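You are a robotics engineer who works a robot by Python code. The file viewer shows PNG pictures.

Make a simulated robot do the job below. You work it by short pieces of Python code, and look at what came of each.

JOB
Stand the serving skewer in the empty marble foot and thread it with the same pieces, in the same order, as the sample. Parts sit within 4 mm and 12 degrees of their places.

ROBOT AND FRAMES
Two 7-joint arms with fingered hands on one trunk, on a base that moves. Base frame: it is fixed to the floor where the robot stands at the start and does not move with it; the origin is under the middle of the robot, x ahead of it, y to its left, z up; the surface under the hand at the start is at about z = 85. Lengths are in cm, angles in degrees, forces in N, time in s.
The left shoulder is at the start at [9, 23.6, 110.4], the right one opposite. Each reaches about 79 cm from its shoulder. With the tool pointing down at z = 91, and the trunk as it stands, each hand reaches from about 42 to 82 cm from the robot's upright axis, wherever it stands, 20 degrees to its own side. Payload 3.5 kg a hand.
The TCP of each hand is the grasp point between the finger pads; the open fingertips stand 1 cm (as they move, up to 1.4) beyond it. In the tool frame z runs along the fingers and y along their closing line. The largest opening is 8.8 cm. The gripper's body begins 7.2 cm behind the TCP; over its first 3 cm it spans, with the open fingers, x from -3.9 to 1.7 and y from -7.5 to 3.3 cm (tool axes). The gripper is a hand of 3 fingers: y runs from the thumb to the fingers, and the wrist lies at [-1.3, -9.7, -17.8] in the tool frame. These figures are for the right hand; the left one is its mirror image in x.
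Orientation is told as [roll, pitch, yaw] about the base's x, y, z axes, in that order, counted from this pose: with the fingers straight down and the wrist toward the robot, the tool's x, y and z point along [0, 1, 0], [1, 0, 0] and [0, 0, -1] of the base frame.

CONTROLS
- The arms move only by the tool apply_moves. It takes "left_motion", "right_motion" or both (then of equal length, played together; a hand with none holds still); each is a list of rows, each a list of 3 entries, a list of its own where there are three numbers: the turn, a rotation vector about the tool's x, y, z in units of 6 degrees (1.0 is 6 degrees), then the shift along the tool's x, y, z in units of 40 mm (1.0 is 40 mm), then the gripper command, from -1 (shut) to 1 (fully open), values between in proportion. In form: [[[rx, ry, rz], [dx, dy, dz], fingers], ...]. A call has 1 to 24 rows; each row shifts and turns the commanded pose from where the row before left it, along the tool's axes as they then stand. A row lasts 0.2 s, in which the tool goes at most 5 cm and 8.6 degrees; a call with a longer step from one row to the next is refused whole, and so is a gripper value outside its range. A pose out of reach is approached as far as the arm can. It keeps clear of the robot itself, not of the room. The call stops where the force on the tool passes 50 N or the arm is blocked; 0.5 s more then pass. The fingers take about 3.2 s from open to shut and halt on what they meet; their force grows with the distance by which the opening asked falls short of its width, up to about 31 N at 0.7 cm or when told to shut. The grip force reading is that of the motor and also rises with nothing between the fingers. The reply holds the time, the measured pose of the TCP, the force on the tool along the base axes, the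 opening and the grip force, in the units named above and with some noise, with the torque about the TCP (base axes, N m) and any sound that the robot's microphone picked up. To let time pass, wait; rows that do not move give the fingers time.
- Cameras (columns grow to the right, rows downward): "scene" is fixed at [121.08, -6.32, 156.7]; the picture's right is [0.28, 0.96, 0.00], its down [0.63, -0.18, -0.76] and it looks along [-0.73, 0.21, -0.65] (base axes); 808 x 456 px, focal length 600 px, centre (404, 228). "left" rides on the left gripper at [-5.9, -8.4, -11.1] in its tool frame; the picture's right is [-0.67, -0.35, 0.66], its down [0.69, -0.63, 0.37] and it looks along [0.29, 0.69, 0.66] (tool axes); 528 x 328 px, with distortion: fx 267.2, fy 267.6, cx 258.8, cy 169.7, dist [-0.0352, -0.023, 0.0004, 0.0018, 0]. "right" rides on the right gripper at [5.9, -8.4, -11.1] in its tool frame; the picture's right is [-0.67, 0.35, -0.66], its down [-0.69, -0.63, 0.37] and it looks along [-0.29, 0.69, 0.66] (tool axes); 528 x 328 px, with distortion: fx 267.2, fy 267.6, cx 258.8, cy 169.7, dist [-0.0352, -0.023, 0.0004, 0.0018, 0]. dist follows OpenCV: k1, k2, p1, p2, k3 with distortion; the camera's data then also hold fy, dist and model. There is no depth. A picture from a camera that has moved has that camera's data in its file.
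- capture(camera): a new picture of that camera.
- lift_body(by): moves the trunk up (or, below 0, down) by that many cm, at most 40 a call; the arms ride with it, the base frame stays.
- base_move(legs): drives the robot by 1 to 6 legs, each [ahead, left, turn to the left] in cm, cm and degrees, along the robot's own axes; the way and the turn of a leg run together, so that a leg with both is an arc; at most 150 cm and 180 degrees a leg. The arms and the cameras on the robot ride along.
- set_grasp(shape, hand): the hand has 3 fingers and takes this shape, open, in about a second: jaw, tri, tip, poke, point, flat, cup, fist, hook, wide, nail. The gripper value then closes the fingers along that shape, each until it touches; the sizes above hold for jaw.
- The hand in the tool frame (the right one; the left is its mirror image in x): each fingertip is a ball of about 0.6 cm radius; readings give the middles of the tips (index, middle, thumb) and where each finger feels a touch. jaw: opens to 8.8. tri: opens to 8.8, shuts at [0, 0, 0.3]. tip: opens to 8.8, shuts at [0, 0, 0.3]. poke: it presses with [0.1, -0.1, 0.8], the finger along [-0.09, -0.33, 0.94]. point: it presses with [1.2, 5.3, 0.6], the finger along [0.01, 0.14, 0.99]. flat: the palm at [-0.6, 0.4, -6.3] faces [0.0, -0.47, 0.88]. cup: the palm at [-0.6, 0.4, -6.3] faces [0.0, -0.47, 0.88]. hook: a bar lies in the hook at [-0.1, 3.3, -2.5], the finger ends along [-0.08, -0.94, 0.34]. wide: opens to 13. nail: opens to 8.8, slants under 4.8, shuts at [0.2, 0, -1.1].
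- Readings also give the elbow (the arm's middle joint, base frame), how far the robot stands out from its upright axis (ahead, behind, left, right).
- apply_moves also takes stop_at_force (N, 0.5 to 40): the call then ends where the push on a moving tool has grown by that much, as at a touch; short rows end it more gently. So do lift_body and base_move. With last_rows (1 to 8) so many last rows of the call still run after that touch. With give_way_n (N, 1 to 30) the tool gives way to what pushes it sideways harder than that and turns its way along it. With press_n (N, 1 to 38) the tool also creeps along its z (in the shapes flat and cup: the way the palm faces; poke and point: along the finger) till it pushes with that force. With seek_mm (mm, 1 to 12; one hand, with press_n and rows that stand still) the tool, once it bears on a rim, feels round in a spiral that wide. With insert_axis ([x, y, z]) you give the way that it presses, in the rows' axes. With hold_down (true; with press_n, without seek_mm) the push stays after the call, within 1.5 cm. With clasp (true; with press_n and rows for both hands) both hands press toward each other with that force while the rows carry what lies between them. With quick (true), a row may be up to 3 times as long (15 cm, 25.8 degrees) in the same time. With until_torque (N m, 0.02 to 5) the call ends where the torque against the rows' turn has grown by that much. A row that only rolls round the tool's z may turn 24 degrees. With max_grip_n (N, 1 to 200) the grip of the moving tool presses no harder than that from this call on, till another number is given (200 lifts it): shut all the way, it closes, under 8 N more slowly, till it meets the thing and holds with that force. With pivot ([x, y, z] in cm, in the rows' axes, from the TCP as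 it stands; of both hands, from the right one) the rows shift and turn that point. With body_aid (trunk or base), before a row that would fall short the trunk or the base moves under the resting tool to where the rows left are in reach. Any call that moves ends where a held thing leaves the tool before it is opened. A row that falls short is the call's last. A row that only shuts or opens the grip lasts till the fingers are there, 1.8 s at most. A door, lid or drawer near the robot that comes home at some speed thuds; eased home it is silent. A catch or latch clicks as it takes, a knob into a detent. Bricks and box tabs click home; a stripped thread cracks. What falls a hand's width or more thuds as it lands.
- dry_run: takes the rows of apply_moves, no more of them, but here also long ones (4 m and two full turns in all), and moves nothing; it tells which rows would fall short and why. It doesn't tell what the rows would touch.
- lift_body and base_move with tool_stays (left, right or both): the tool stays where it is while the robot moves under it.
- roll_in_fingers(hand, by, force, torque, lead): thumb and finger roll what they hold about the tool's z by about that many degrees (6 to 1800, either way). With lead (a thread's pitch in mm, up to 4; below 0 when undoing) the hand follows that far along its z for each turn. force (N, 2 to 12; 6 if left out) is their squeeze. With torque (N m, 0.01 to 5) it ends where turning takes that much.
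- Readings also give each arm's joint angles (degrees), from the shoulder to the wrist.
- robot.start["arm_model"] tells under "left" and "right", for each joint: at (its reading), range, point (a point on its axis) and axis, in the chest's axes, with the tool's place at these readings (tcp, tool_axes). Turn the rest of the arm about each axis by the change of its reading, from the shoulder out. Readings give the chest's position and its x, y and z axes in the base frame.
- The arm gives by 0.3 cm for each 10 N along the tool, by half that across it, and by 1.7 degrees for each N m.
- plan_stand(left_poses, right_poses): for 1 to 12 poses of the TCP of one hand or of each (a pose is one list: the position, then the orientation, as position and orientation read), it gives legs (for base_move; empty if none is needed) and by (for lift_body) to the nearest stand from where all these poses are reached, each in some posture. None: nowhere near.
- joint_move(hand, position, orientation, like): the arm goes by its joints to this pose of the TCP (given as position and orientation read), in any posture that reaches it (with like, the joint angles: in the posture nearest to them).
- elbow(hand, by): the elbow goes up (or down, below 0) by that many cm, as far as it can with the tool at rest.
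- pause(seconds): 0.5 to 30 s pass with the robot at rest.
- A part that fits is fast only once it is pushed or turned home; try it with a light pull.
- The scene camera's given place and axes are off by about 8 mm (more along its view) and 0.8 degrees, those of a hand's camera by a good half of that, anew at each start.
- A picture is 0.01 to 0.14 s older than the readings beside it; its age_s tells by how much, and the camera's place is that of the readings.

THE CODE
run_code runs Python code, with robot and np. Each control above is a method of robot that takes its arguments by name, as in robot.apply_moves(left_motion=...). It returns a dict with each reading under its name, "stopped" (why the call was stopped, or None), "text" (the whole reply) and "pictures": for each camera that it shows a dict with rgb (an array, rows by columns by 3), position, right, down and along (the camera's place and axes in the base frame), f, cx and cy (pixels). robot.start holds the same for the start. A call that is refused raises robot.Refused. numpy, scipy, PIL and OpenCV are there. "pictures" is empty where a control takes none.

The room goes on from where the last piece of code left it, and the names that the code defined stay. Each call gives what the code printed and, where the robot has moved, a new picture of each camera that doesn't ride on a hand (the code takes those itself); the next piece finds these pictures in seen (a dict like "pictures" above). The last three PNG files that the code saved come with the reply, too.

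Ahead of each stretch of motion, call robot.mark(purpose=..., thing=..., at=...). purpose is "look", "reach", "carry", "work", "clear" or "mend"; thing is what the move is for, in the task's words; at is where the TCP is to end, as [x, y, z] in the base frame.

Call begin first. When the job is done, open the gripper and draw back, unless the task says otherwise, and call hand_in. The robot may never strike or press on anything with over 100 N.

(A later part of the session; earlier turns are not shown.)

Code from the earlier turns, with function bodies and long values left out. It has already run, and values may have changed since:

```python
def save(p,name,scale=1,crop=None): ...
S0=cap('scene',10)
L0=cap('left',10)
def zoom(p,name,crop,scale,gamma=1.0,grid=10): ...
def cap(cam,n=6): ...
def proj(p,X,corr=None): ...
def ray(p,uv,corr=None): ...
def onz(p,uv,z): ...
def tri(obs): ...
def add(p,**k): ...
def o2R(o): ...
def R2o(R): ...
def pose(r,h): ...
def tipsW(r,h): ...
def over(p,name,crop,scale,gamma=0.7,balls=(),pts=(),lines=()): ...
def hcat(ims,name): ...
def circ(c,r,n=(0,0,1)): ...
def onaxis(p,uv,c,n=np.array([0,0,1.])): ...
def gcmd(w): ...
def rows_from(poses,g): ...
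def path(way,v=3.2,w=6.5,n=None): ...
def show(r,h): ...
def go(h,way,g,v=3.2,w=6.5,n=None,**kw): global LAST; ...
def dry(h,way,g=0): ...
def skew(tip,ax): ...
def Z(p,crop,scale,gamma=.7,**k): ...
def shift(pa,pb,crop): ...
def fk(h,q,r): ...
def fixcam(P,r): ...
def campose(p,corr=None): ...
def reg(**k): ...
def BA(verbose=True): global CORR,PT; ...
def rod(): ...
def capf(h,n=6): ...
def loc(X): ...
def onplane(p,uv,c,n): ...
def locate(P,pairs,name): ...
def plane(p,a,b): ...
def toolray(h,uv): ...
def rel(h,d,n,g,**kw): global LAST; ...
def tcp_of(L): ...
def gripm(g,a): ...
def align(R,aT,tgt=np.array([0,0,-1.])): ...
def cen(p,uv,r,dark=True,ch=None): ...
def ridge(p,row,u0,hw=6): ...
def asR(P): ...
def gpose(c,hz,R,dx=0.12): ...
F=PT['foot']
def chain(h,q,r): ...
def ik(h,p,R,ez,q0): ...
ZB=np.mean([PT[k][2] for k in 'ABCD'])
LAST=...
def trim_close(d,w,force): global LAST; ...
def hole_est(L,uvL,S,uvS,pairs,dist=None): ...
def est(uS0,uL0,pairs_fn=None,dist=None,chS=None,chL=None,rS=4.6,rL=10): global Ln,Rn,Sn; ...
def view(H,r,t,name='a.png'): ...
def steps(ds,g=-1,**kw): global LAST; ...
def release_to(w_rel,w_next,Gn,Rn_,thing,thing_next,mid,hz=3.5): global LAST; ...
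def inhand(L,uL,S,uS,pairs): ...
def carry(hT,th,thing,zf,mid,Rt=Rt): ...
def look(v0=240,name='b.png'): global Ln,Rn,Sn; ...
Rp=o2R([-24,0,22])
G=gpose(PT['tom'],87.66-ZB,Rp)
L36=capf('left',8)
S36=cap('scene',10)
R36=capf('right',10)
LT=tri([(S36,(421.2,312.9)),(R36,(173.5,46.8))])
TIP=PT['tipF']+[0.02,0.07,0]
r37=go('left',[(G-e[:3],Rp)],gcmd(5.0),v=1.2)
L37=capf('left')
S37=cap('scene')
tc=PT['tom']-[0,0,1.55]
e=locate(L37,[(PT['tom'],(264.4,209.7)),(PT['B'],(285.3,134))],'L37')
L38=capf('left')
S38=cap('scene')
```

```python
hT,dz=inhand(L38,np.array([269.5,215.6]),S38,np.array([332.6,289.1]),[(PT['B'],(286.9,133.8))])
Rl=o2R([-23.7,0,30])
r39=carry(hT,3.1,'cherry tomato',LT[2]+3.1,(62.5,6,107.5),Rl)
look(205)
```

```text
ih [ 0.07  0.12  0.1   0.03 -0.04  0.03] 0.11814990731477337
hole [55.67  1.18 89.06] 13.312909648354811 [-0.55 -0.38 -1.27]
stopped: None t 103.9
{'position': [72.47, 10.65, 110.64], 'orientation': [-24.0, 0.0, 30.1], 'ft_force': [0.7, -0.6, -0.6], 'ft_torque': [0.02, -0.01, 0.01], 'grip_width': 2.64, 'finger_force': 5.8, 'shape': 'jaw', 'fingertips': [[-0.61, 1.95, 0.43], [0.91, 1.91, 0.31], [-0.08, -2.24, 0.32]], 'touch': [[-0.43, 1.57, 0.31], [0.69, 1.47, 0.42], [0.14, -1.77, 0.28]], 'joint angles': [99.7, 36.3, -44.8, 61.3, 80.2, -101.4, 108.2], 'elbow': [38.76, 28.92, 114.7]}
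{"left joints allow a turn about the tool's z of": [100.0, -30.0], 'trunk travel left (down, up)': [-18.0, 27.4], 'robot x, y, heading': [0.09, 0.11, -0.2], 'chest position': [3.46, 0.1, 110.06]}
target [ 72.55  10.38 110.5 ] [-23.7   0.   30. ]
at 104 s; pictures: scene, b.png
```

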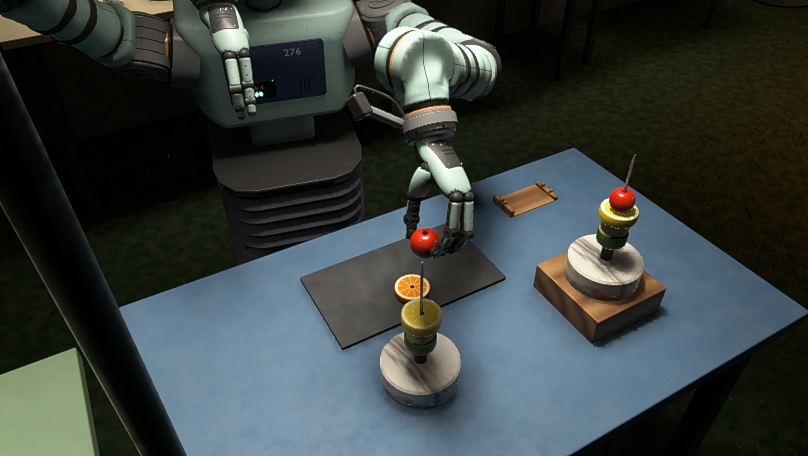

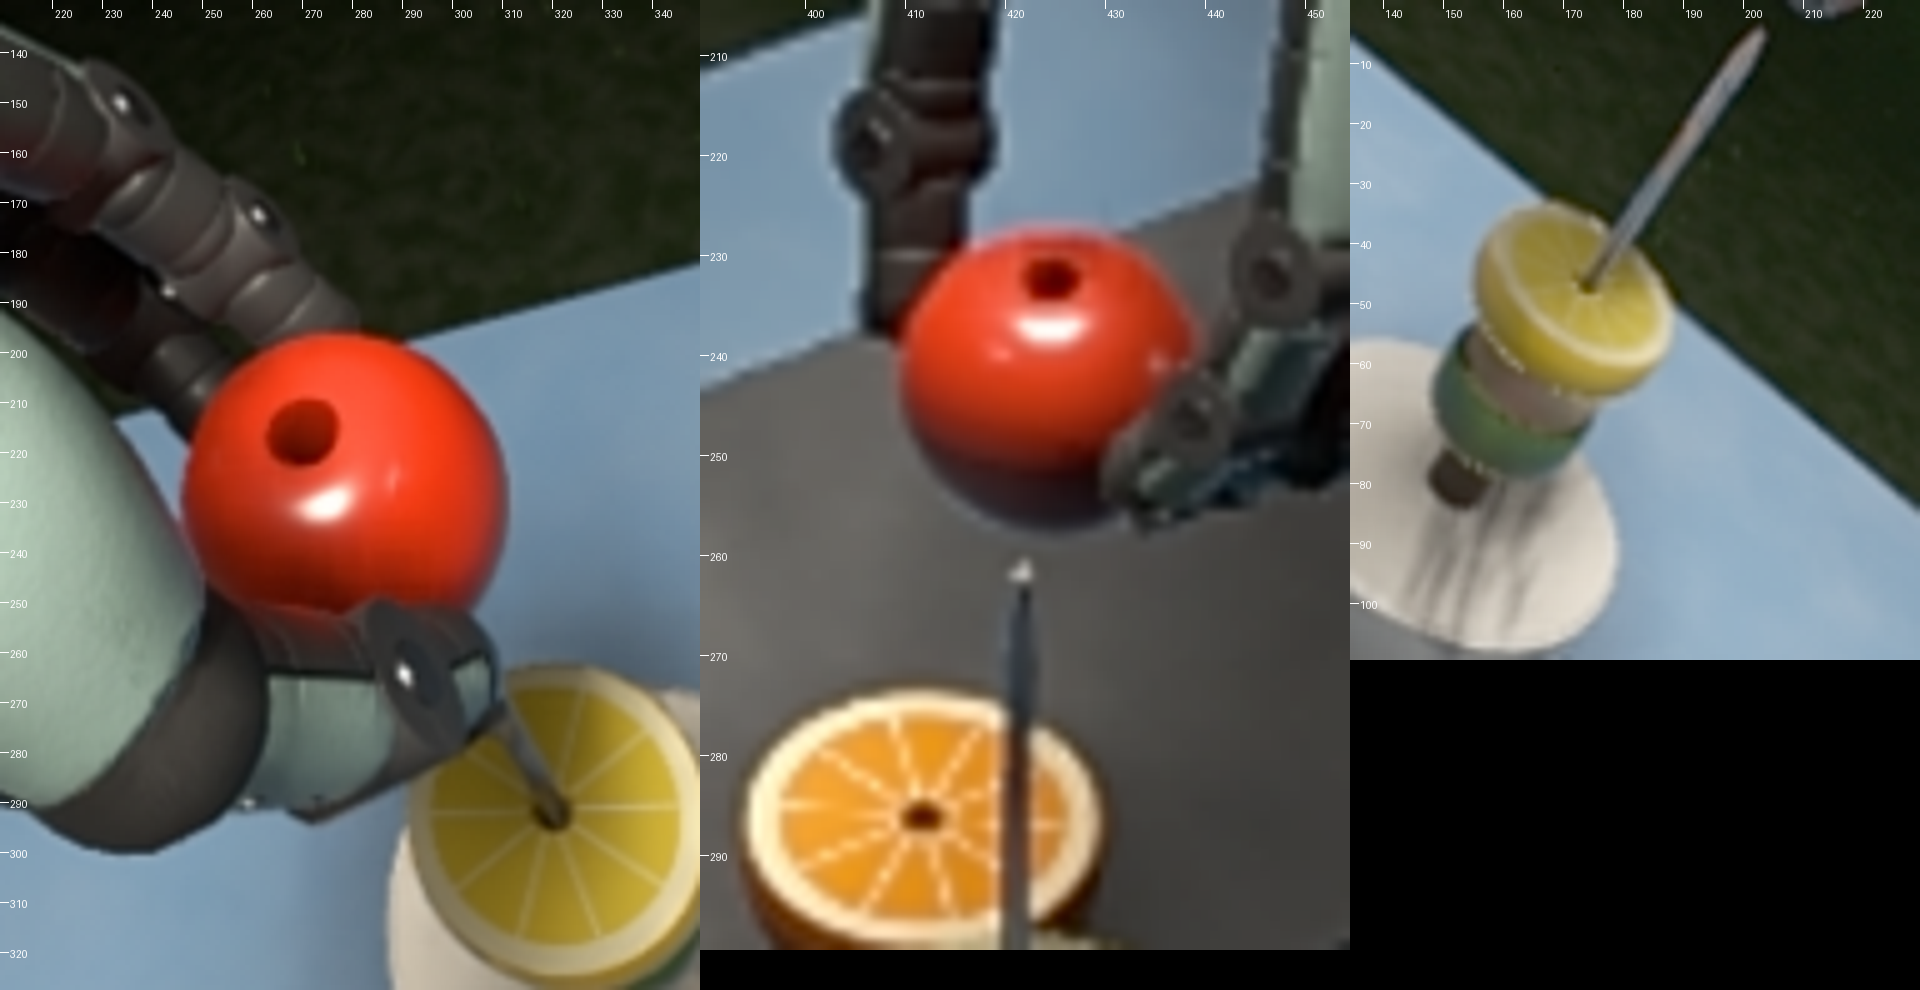

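```python
H=hole_est(Ln,np.array([270.2,215.8]),Sn,np.array([424.7,232.2]),[(LT,(319.8,292.0))],dz);print(H-TIP)
d=TIP-H;d[2]=-(H[2]-TIP[2]-3.1-0.35);print(d)
assert np.linalg.norm(d[:2])<0.7
r40=steps([d/3]*3)
look(205)
```

```text
e [-0.01  0.09  0.05 -0.09  0.01  0.01 13.34] cost 1.9818487233151236
[-0.08  0.27  4.44]
[ 0.08 -0.27 -0.99]
stopped: None t 104.9
{'position': [72.43, 10.24, 109.73], 'orientation': [-24.0, 0.0, 30.1], 'ft_force': [0.1, 0.1, 0.1], 'ft_torque': [0.01, -0.02, 0.04], 'grip_width': 2.8, 'finger_force': 6.3, 'shape': 'jaw', 'fingertips': [[-0.61, 1.95, 0.43], [0.91, 1.91, 0.31], [-0.04, -2.34, 0.3]], 'touch': [[-0.41, 1.59, 0.25], [0.69, 1.5, 0.48], [-0.04, -1.81, 0.26]], 'joint angles': [98.7, 36.0, -45.1, 62.2, 79.4, -100.8, 108.8], 'elbow': [38.78, 29.15, 113.9]}
{"left joints allow a turn about the tool's z of": [100.0, -30.0], 'trunk travel left (down, up)': [-18.0, 27.4], 'robot x, y, heading': [0.09, 0.11, -0.2], 'chest position': [3.46, 0.09, 110.06]}
at 105 s; pictures: scene, b.png
```

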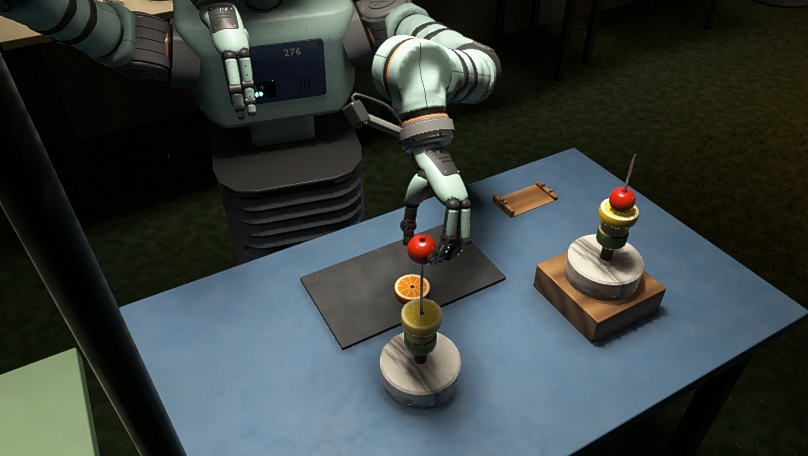

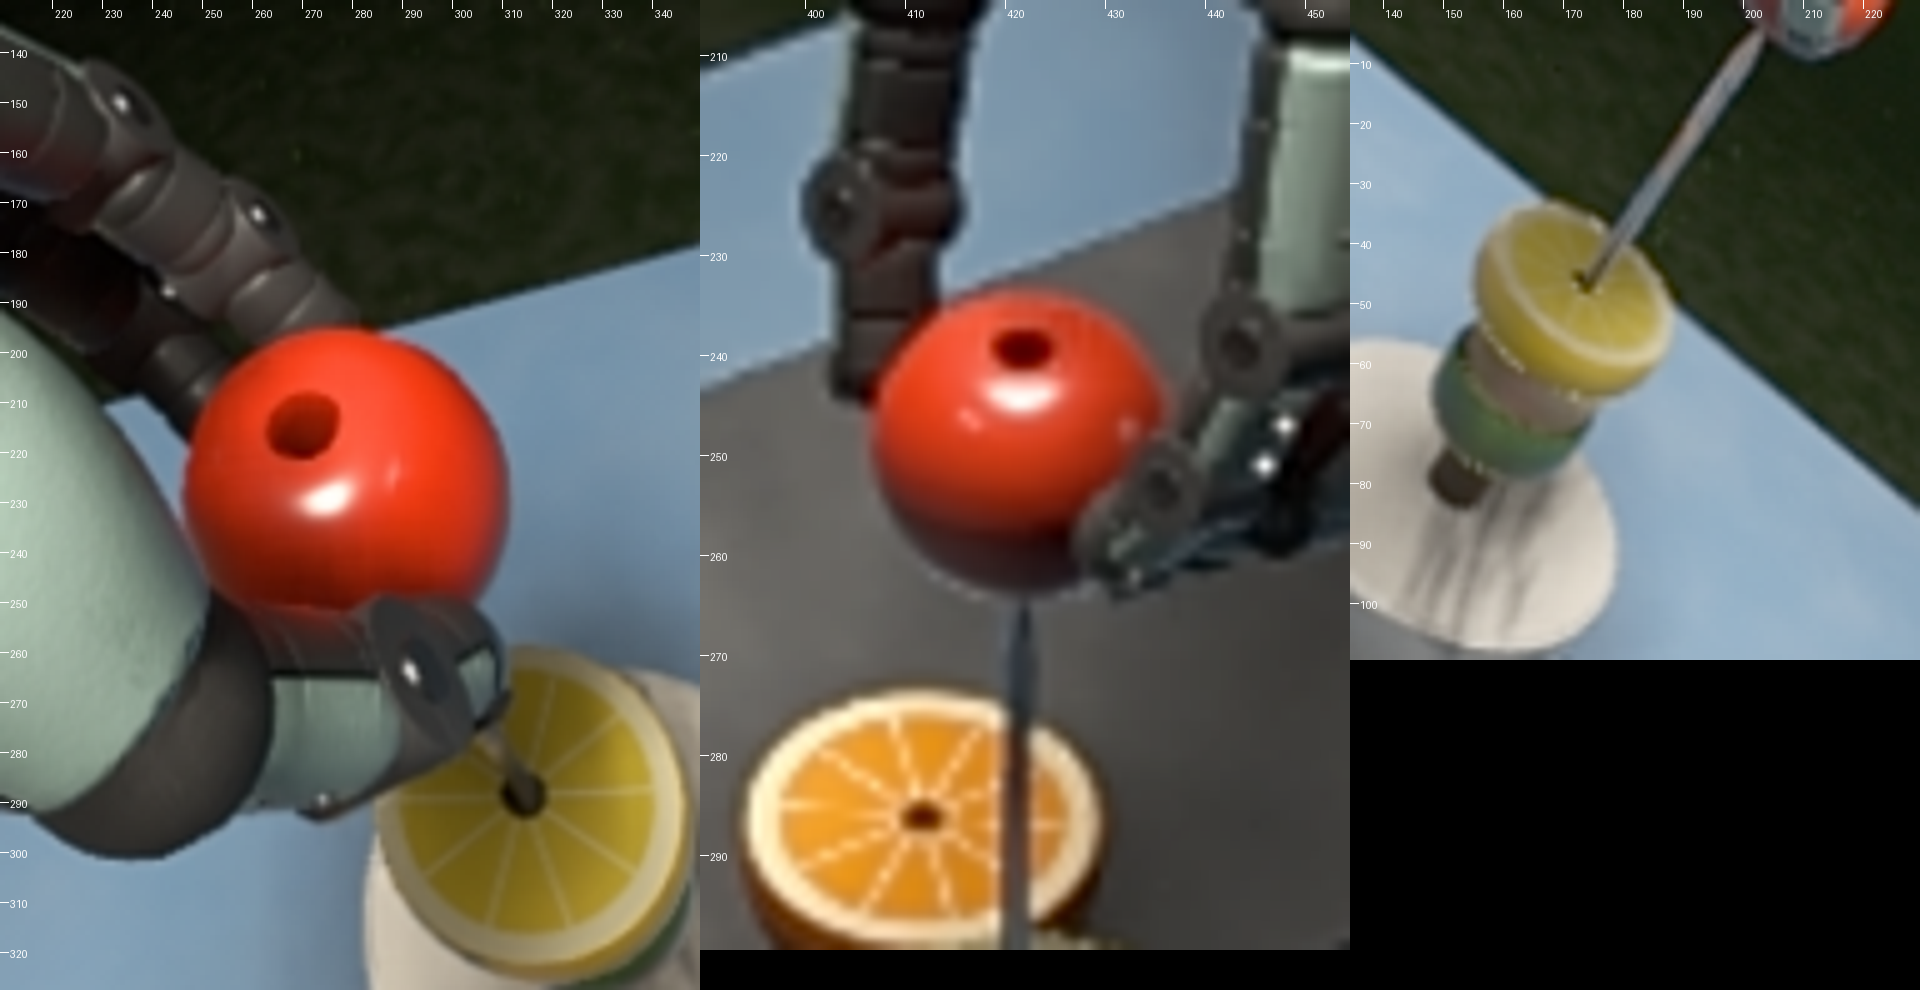

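```python
H2=hole_est(Ln,np.array([270.3,214.5]),Sn,np.array([421.8,239.1]),[(LT,(314.3,288.5))],dz);d=TIP-H2;print(-d)
assert np.linalg.norm(d[:2])<0.25
r41=steps([[d[0]*.7,d[1]*.7,-0.2],[0,0,-0.3]]+[[0,0,-0.45]]*9,stop_at_force=2.5)
look(235)
```

```text
e [ 0.01  0.15  0.01 -0.04  0.01  0.02 13.35] cost 1.7078469538143624
[-0.04 -0.07  3.52]
stopped: None t 107.5
{'position': [72.63, 10.43, 105.23], 'orientation': [-24.0, 0.0, 30.1], 'ft_force': [-0.2, 0.1, -0.2], 'ft_torque': [0.03, -0.01, -0.02], 'grip_width': 2.61, 'finger_force': 6.1, 'shape': 'jaw', 'fingertips': [[-0.5, 2.05, 0.44], [0.88, 1.9, 0.38], [-0.02, -2.28, 0.31]], 'touch': [[-0.31, 1.63, 0.42], [0.79, 1.51, 0.34], [0.01, -1.77, 0.25]], 'joint angles': [93.5, 36.4, -46.1, 66.0, 75.6, -97.0, 109.8], 'elbow': [38.76, 29.97, 111.28]}
{"left joints allow a turn about the tool's z of": [100.0, -40.0], 'trunk travel left (down, up)': [-18.0, 27.4], 'robot x, y, heading': [0.09, 0.11, -0.2], 'chest position': [3.46, 0.1, 110.06]}
at 108 s; pictures: scene, b.png
```

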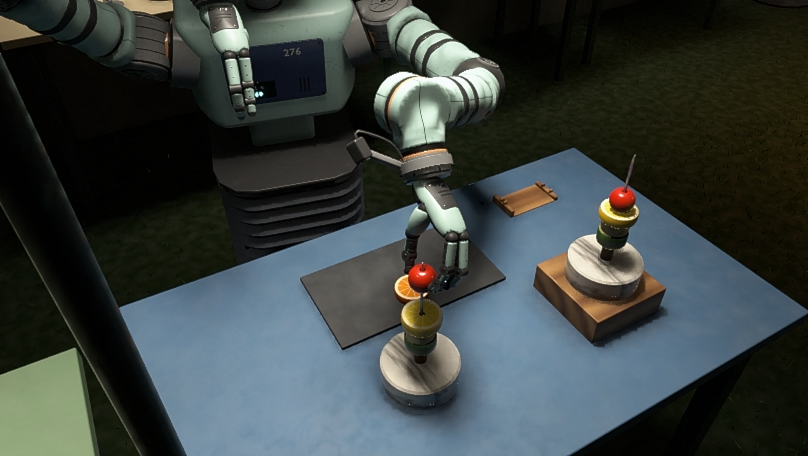

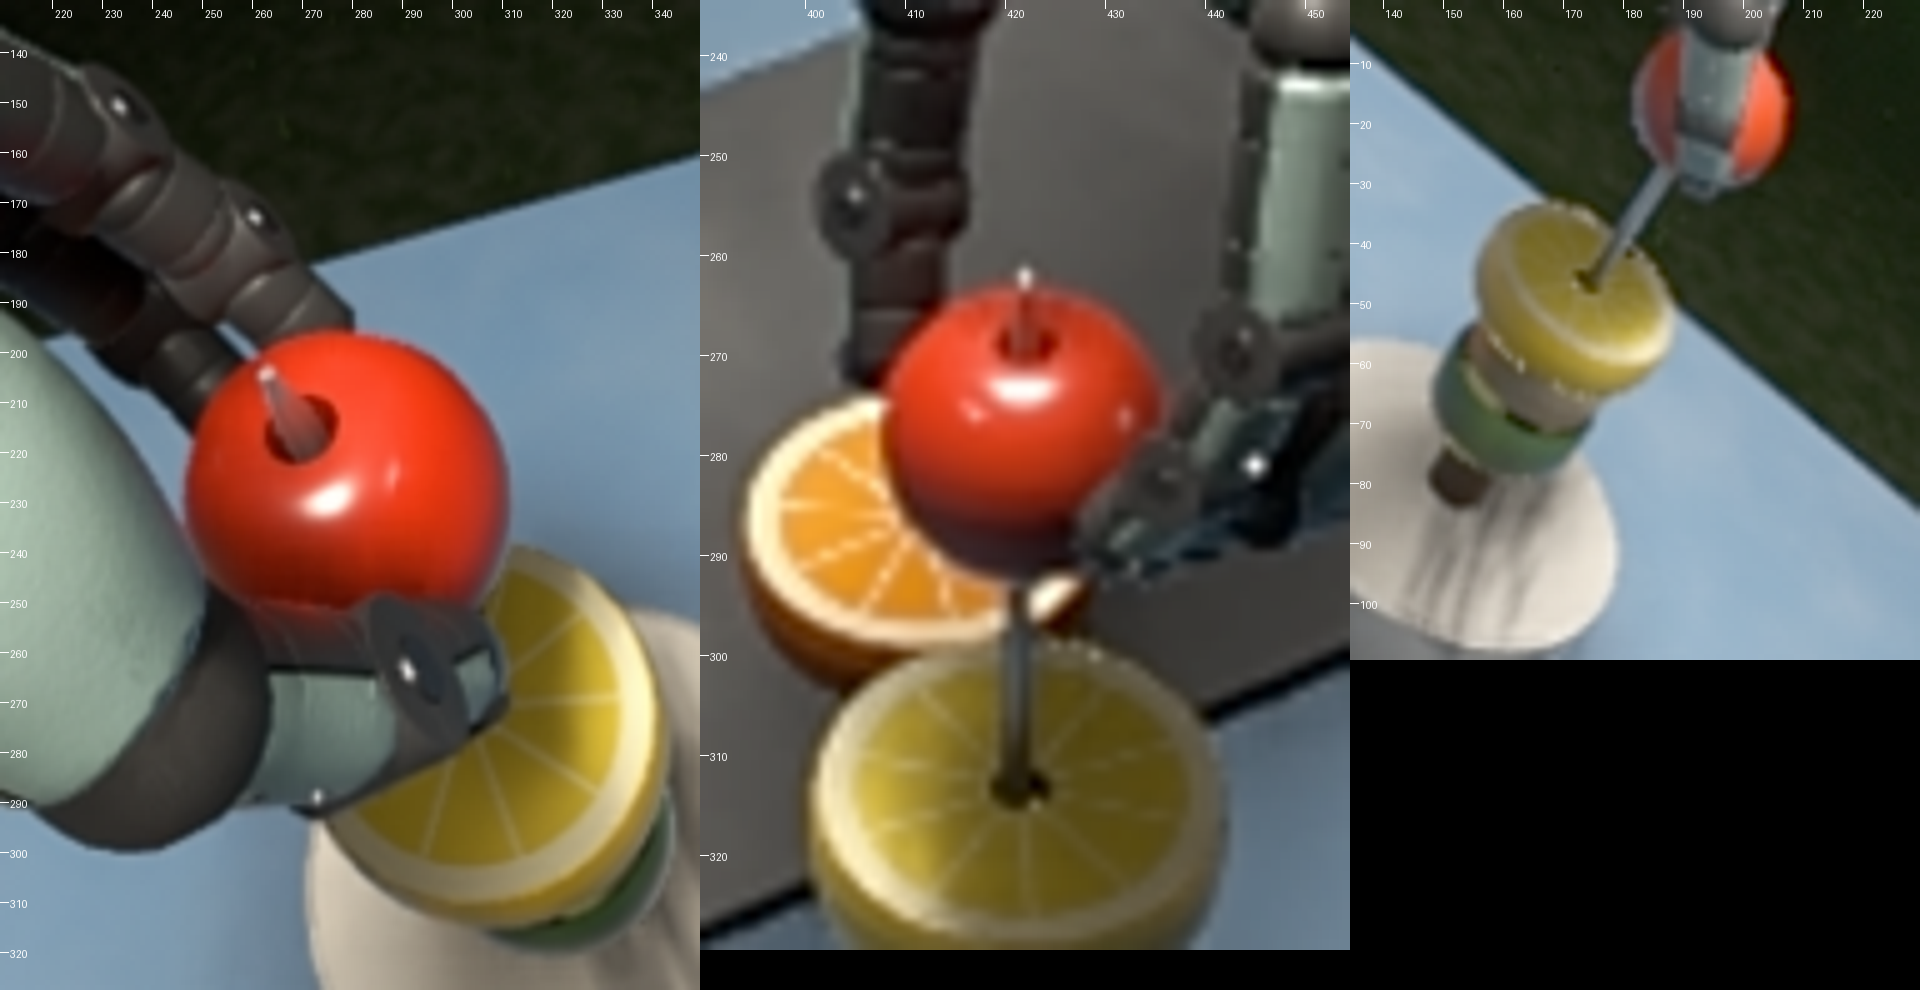

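```python
r42=steps([[-0.03,0,-0.5]]*2+[[0,0,-0.5]]*7+[[0,0,-0.3],[0,0,-0.18]],stop_at_force=4)
assert LAST['left_position'][2]<100.7
p,R=pose(LAST,'left');hx=R[:,0]*[1,1,0];hx/=np.linalg.norm(hx)
end=np.array([57,19,108.])
robot.mark(purpose='clear',thing='cherry tomato',at=end.tolist())
LAST=robot.apply_moves(left_motion=[[[0,0,0],[0,0,0],gcmd(5.2)]]);print(LAST['left_grip_width'],LAST.get('left_touch'))
r43=go('left',[(p+hx*4.2+[0,0,1.8],R),(end,R)],1.0,v=2.4)
L43=capf('left',8);S43=cap('scene',10);R43=capf('right',10)
Z(L43,(0,0,528,328),3,.8).save('a.png')
hcat([Z(S43,(370,245,470,415),6,.7),Z(S43,(555,140,660,310),6,.7),Z(R43,(110,0,220,125),6,.8)],'b.png')
```

```text
stopped: None t 110.1
{'position': [72.42, 10.33, 100.22], 'orientation': [-24.0, 0.0, 30.1], 'ft_force': [-0.3, -0.3, -0.3], 'ft_torque': [0.0, -0.01, 0.0], 'grip_width': 2.61, 'finger_force': 6.0, 'shape': 'jaw', 'fingertips': [[-0.5, 2.05, 0.44], [0.88, 1.9, 0.38], [-0.02, -2.28, 0.31]], 'touch': [[-0.32, 1.56, 0.46], [0.72, 1.52, 0.29], [0.01, -1.86, 0.34]], 'joint angles': [88.0, 36.3, -47.4, 69.4, 71.0, -93.0, 111.2], 'elbow': [38.6, 30.61, 108.18]}
{"left joints allow a turn about the tool's z of": [100.0, -50.0], 'trunk travel left (down, up)': [-18.0, 27.4], 'robot x, y, heading': [0.09, 0.11, -0.2], 'chest position': [3.45, 0.11, 110.06]}
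5.32 None
stopped: None t 114.6
{'position': [57.23, 19.02, 107.9], 'orientation': [-24.0, 0.0, 30.1], 'ft_force': [0.3, 0.0, 0.0], 'ft_torque': [0.0, 0.03, 0.01], 'grip_width': 8.02, 'finger_force': 0.0, 'shape': 'jaw', 'fingertips': [[-0.48, 4.81, 0.17], [0.91, 4.96, 0.3], [0.0, -5.02, 0.05]], 'joint angles': [83.4, 66.5, -40.4, 112.3, 98.5, -112.9, 132.9], 'elbow': [31.22, 44.19, 112.61]}
{"left joints allow a turn about the tool's z of": [150.0, -40.0], 'trunk travel left (down, up)': [-18.0, 27.4], 'robot x, y, heading': [0.09, 0.11, -0.2], 'chest position': [3.34, 0.03, 110.11]}
target [ 57.  19. 108.] [-24.   -0.   30.1]
at 118 s; pictures: scene, a.png, b.png
```

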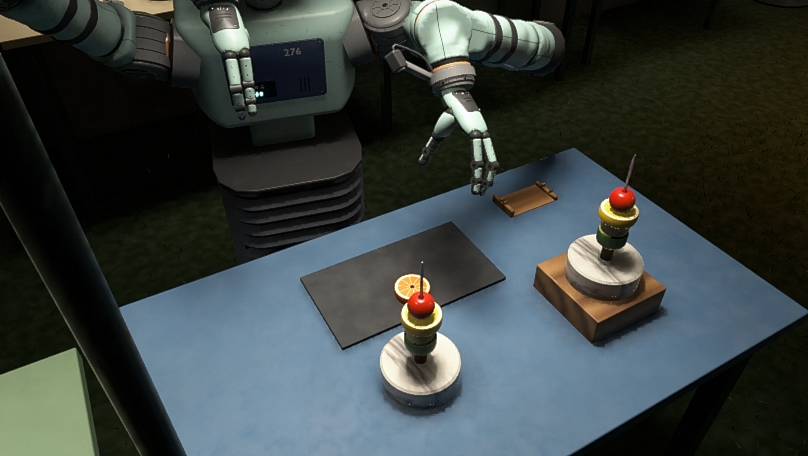

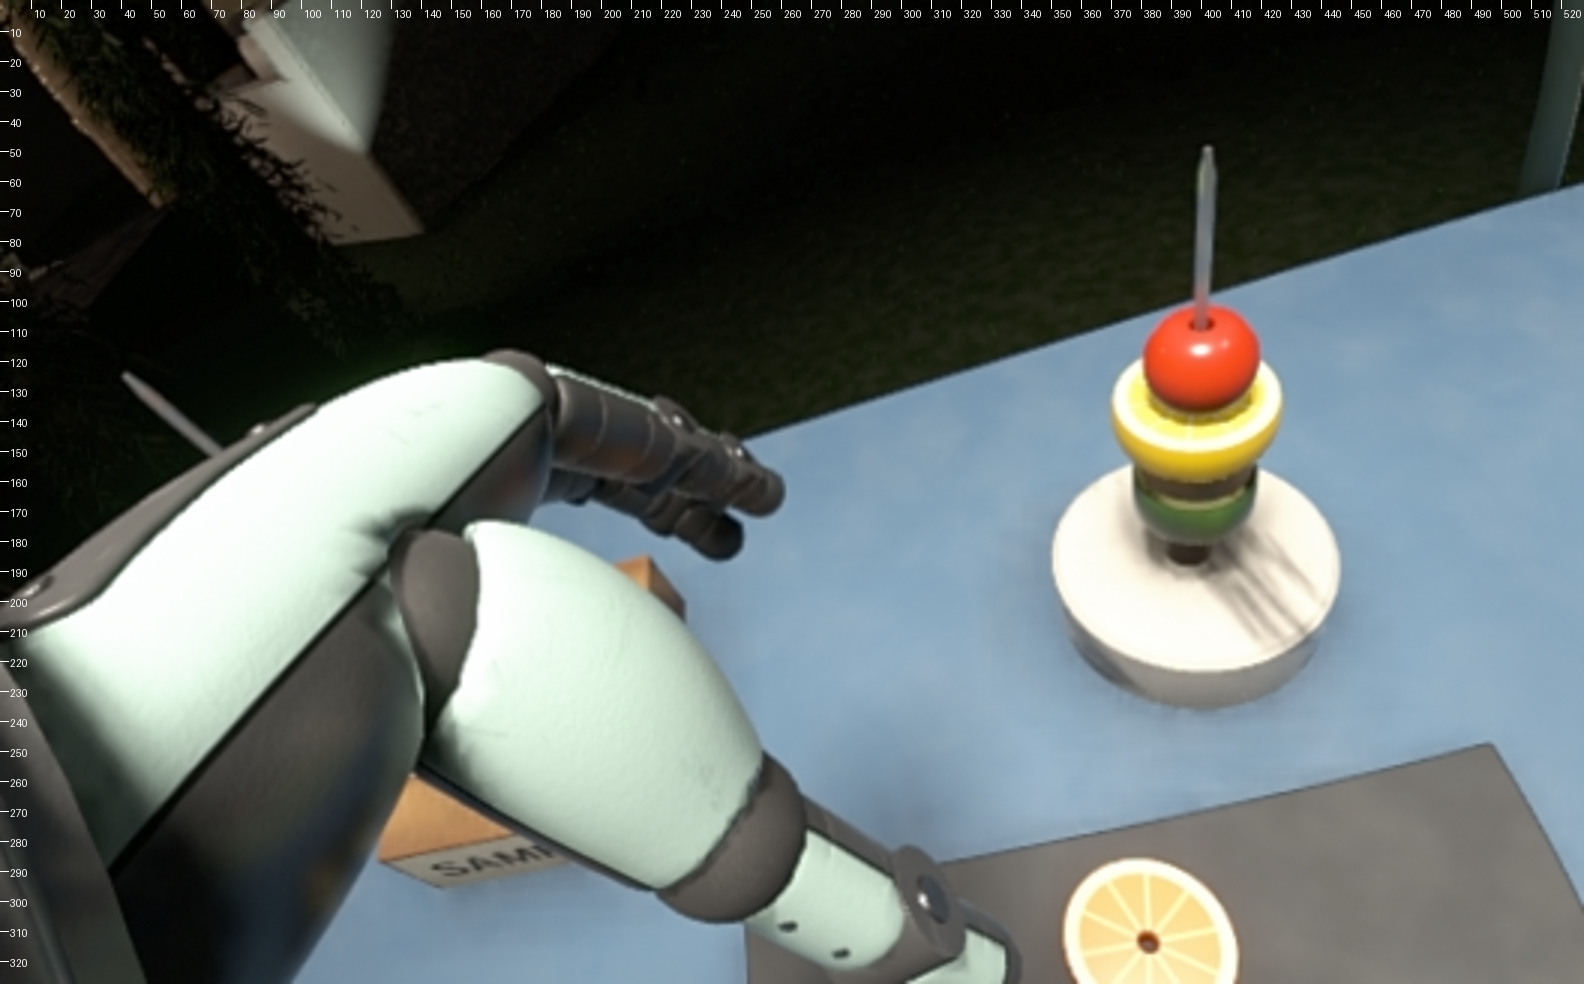

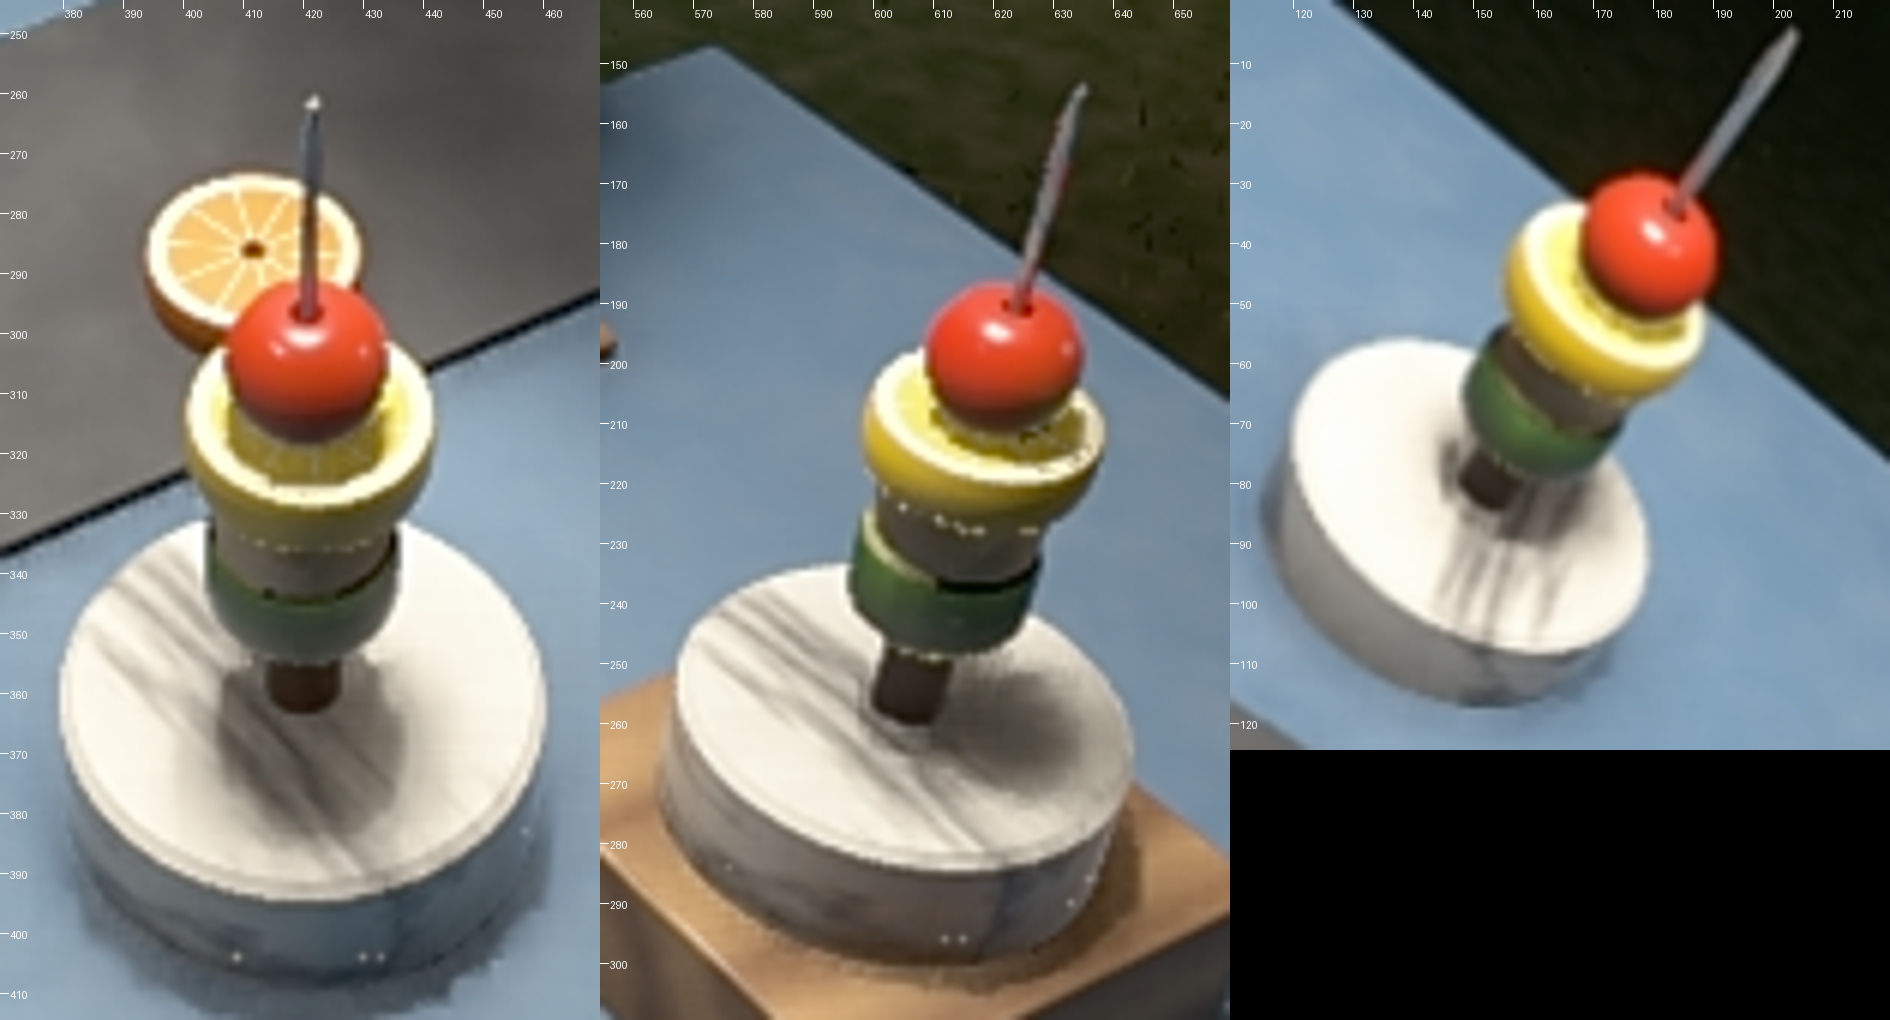

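```python
S44=cap('scene',10);L44=capf('left',8)
print('still',shift(S43,S44,(395,290,445,360)),shift(L43,L44,(365,45,432,190)))
print('mine: tomato top',tri([(S43,(420.6,296.6)),(R43,(183.4,34.2))])-F,'point',tri([(S43,(421.6,261.3)),(R43,(203.8,4.3))])-F)
stip=tri([(S43,(634.8,153.7)),(L43,(41,124))]);print('sample point',stip)
sb=tri([(S0,(605.3,256.3)),(L0,(283,178))])
print('sample: tomato top',onaxis(S44,(624.2,190.5),sb),'point',onaxis(S44,(634.8,153.7),sb))
for n,c in dict(foot=(378,365,462,395),rest=(490,190,520,220),sample=(535,190,668,340),board=(325,325,365,355),orange=(392,272,417,290)).items(): print(n,shift(S0,S44,c))
```

```text
still (1.0, array([0., 0.])) (1.0, array([-0.  ,  0.03]))
mine: tomato top [-0.07 -0.06 12.33] point [-0.07 -0.02 18.39]
sample point [ 65.74  41.6  112.53]
sample: tomato top (np.float64(12.388198313806457), np.float64(0.06393525348614533)) point (np.float64(18.433418759438098), np.float64(0.06440835671757862))
foot (0.683, array([0.7, 2.1]))
rest (0.591, array([-0.03,  0.04]))
sample (0.991, array([-0.01, -0.01]))
board (1.0, array([0.01, 0.  ]))
orange (0.998, array([-0.01,  0.03]))
at 121 s; pictures: none, as the robot has not moved
```

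Request:
hand_in()

```text
Handed in.
```

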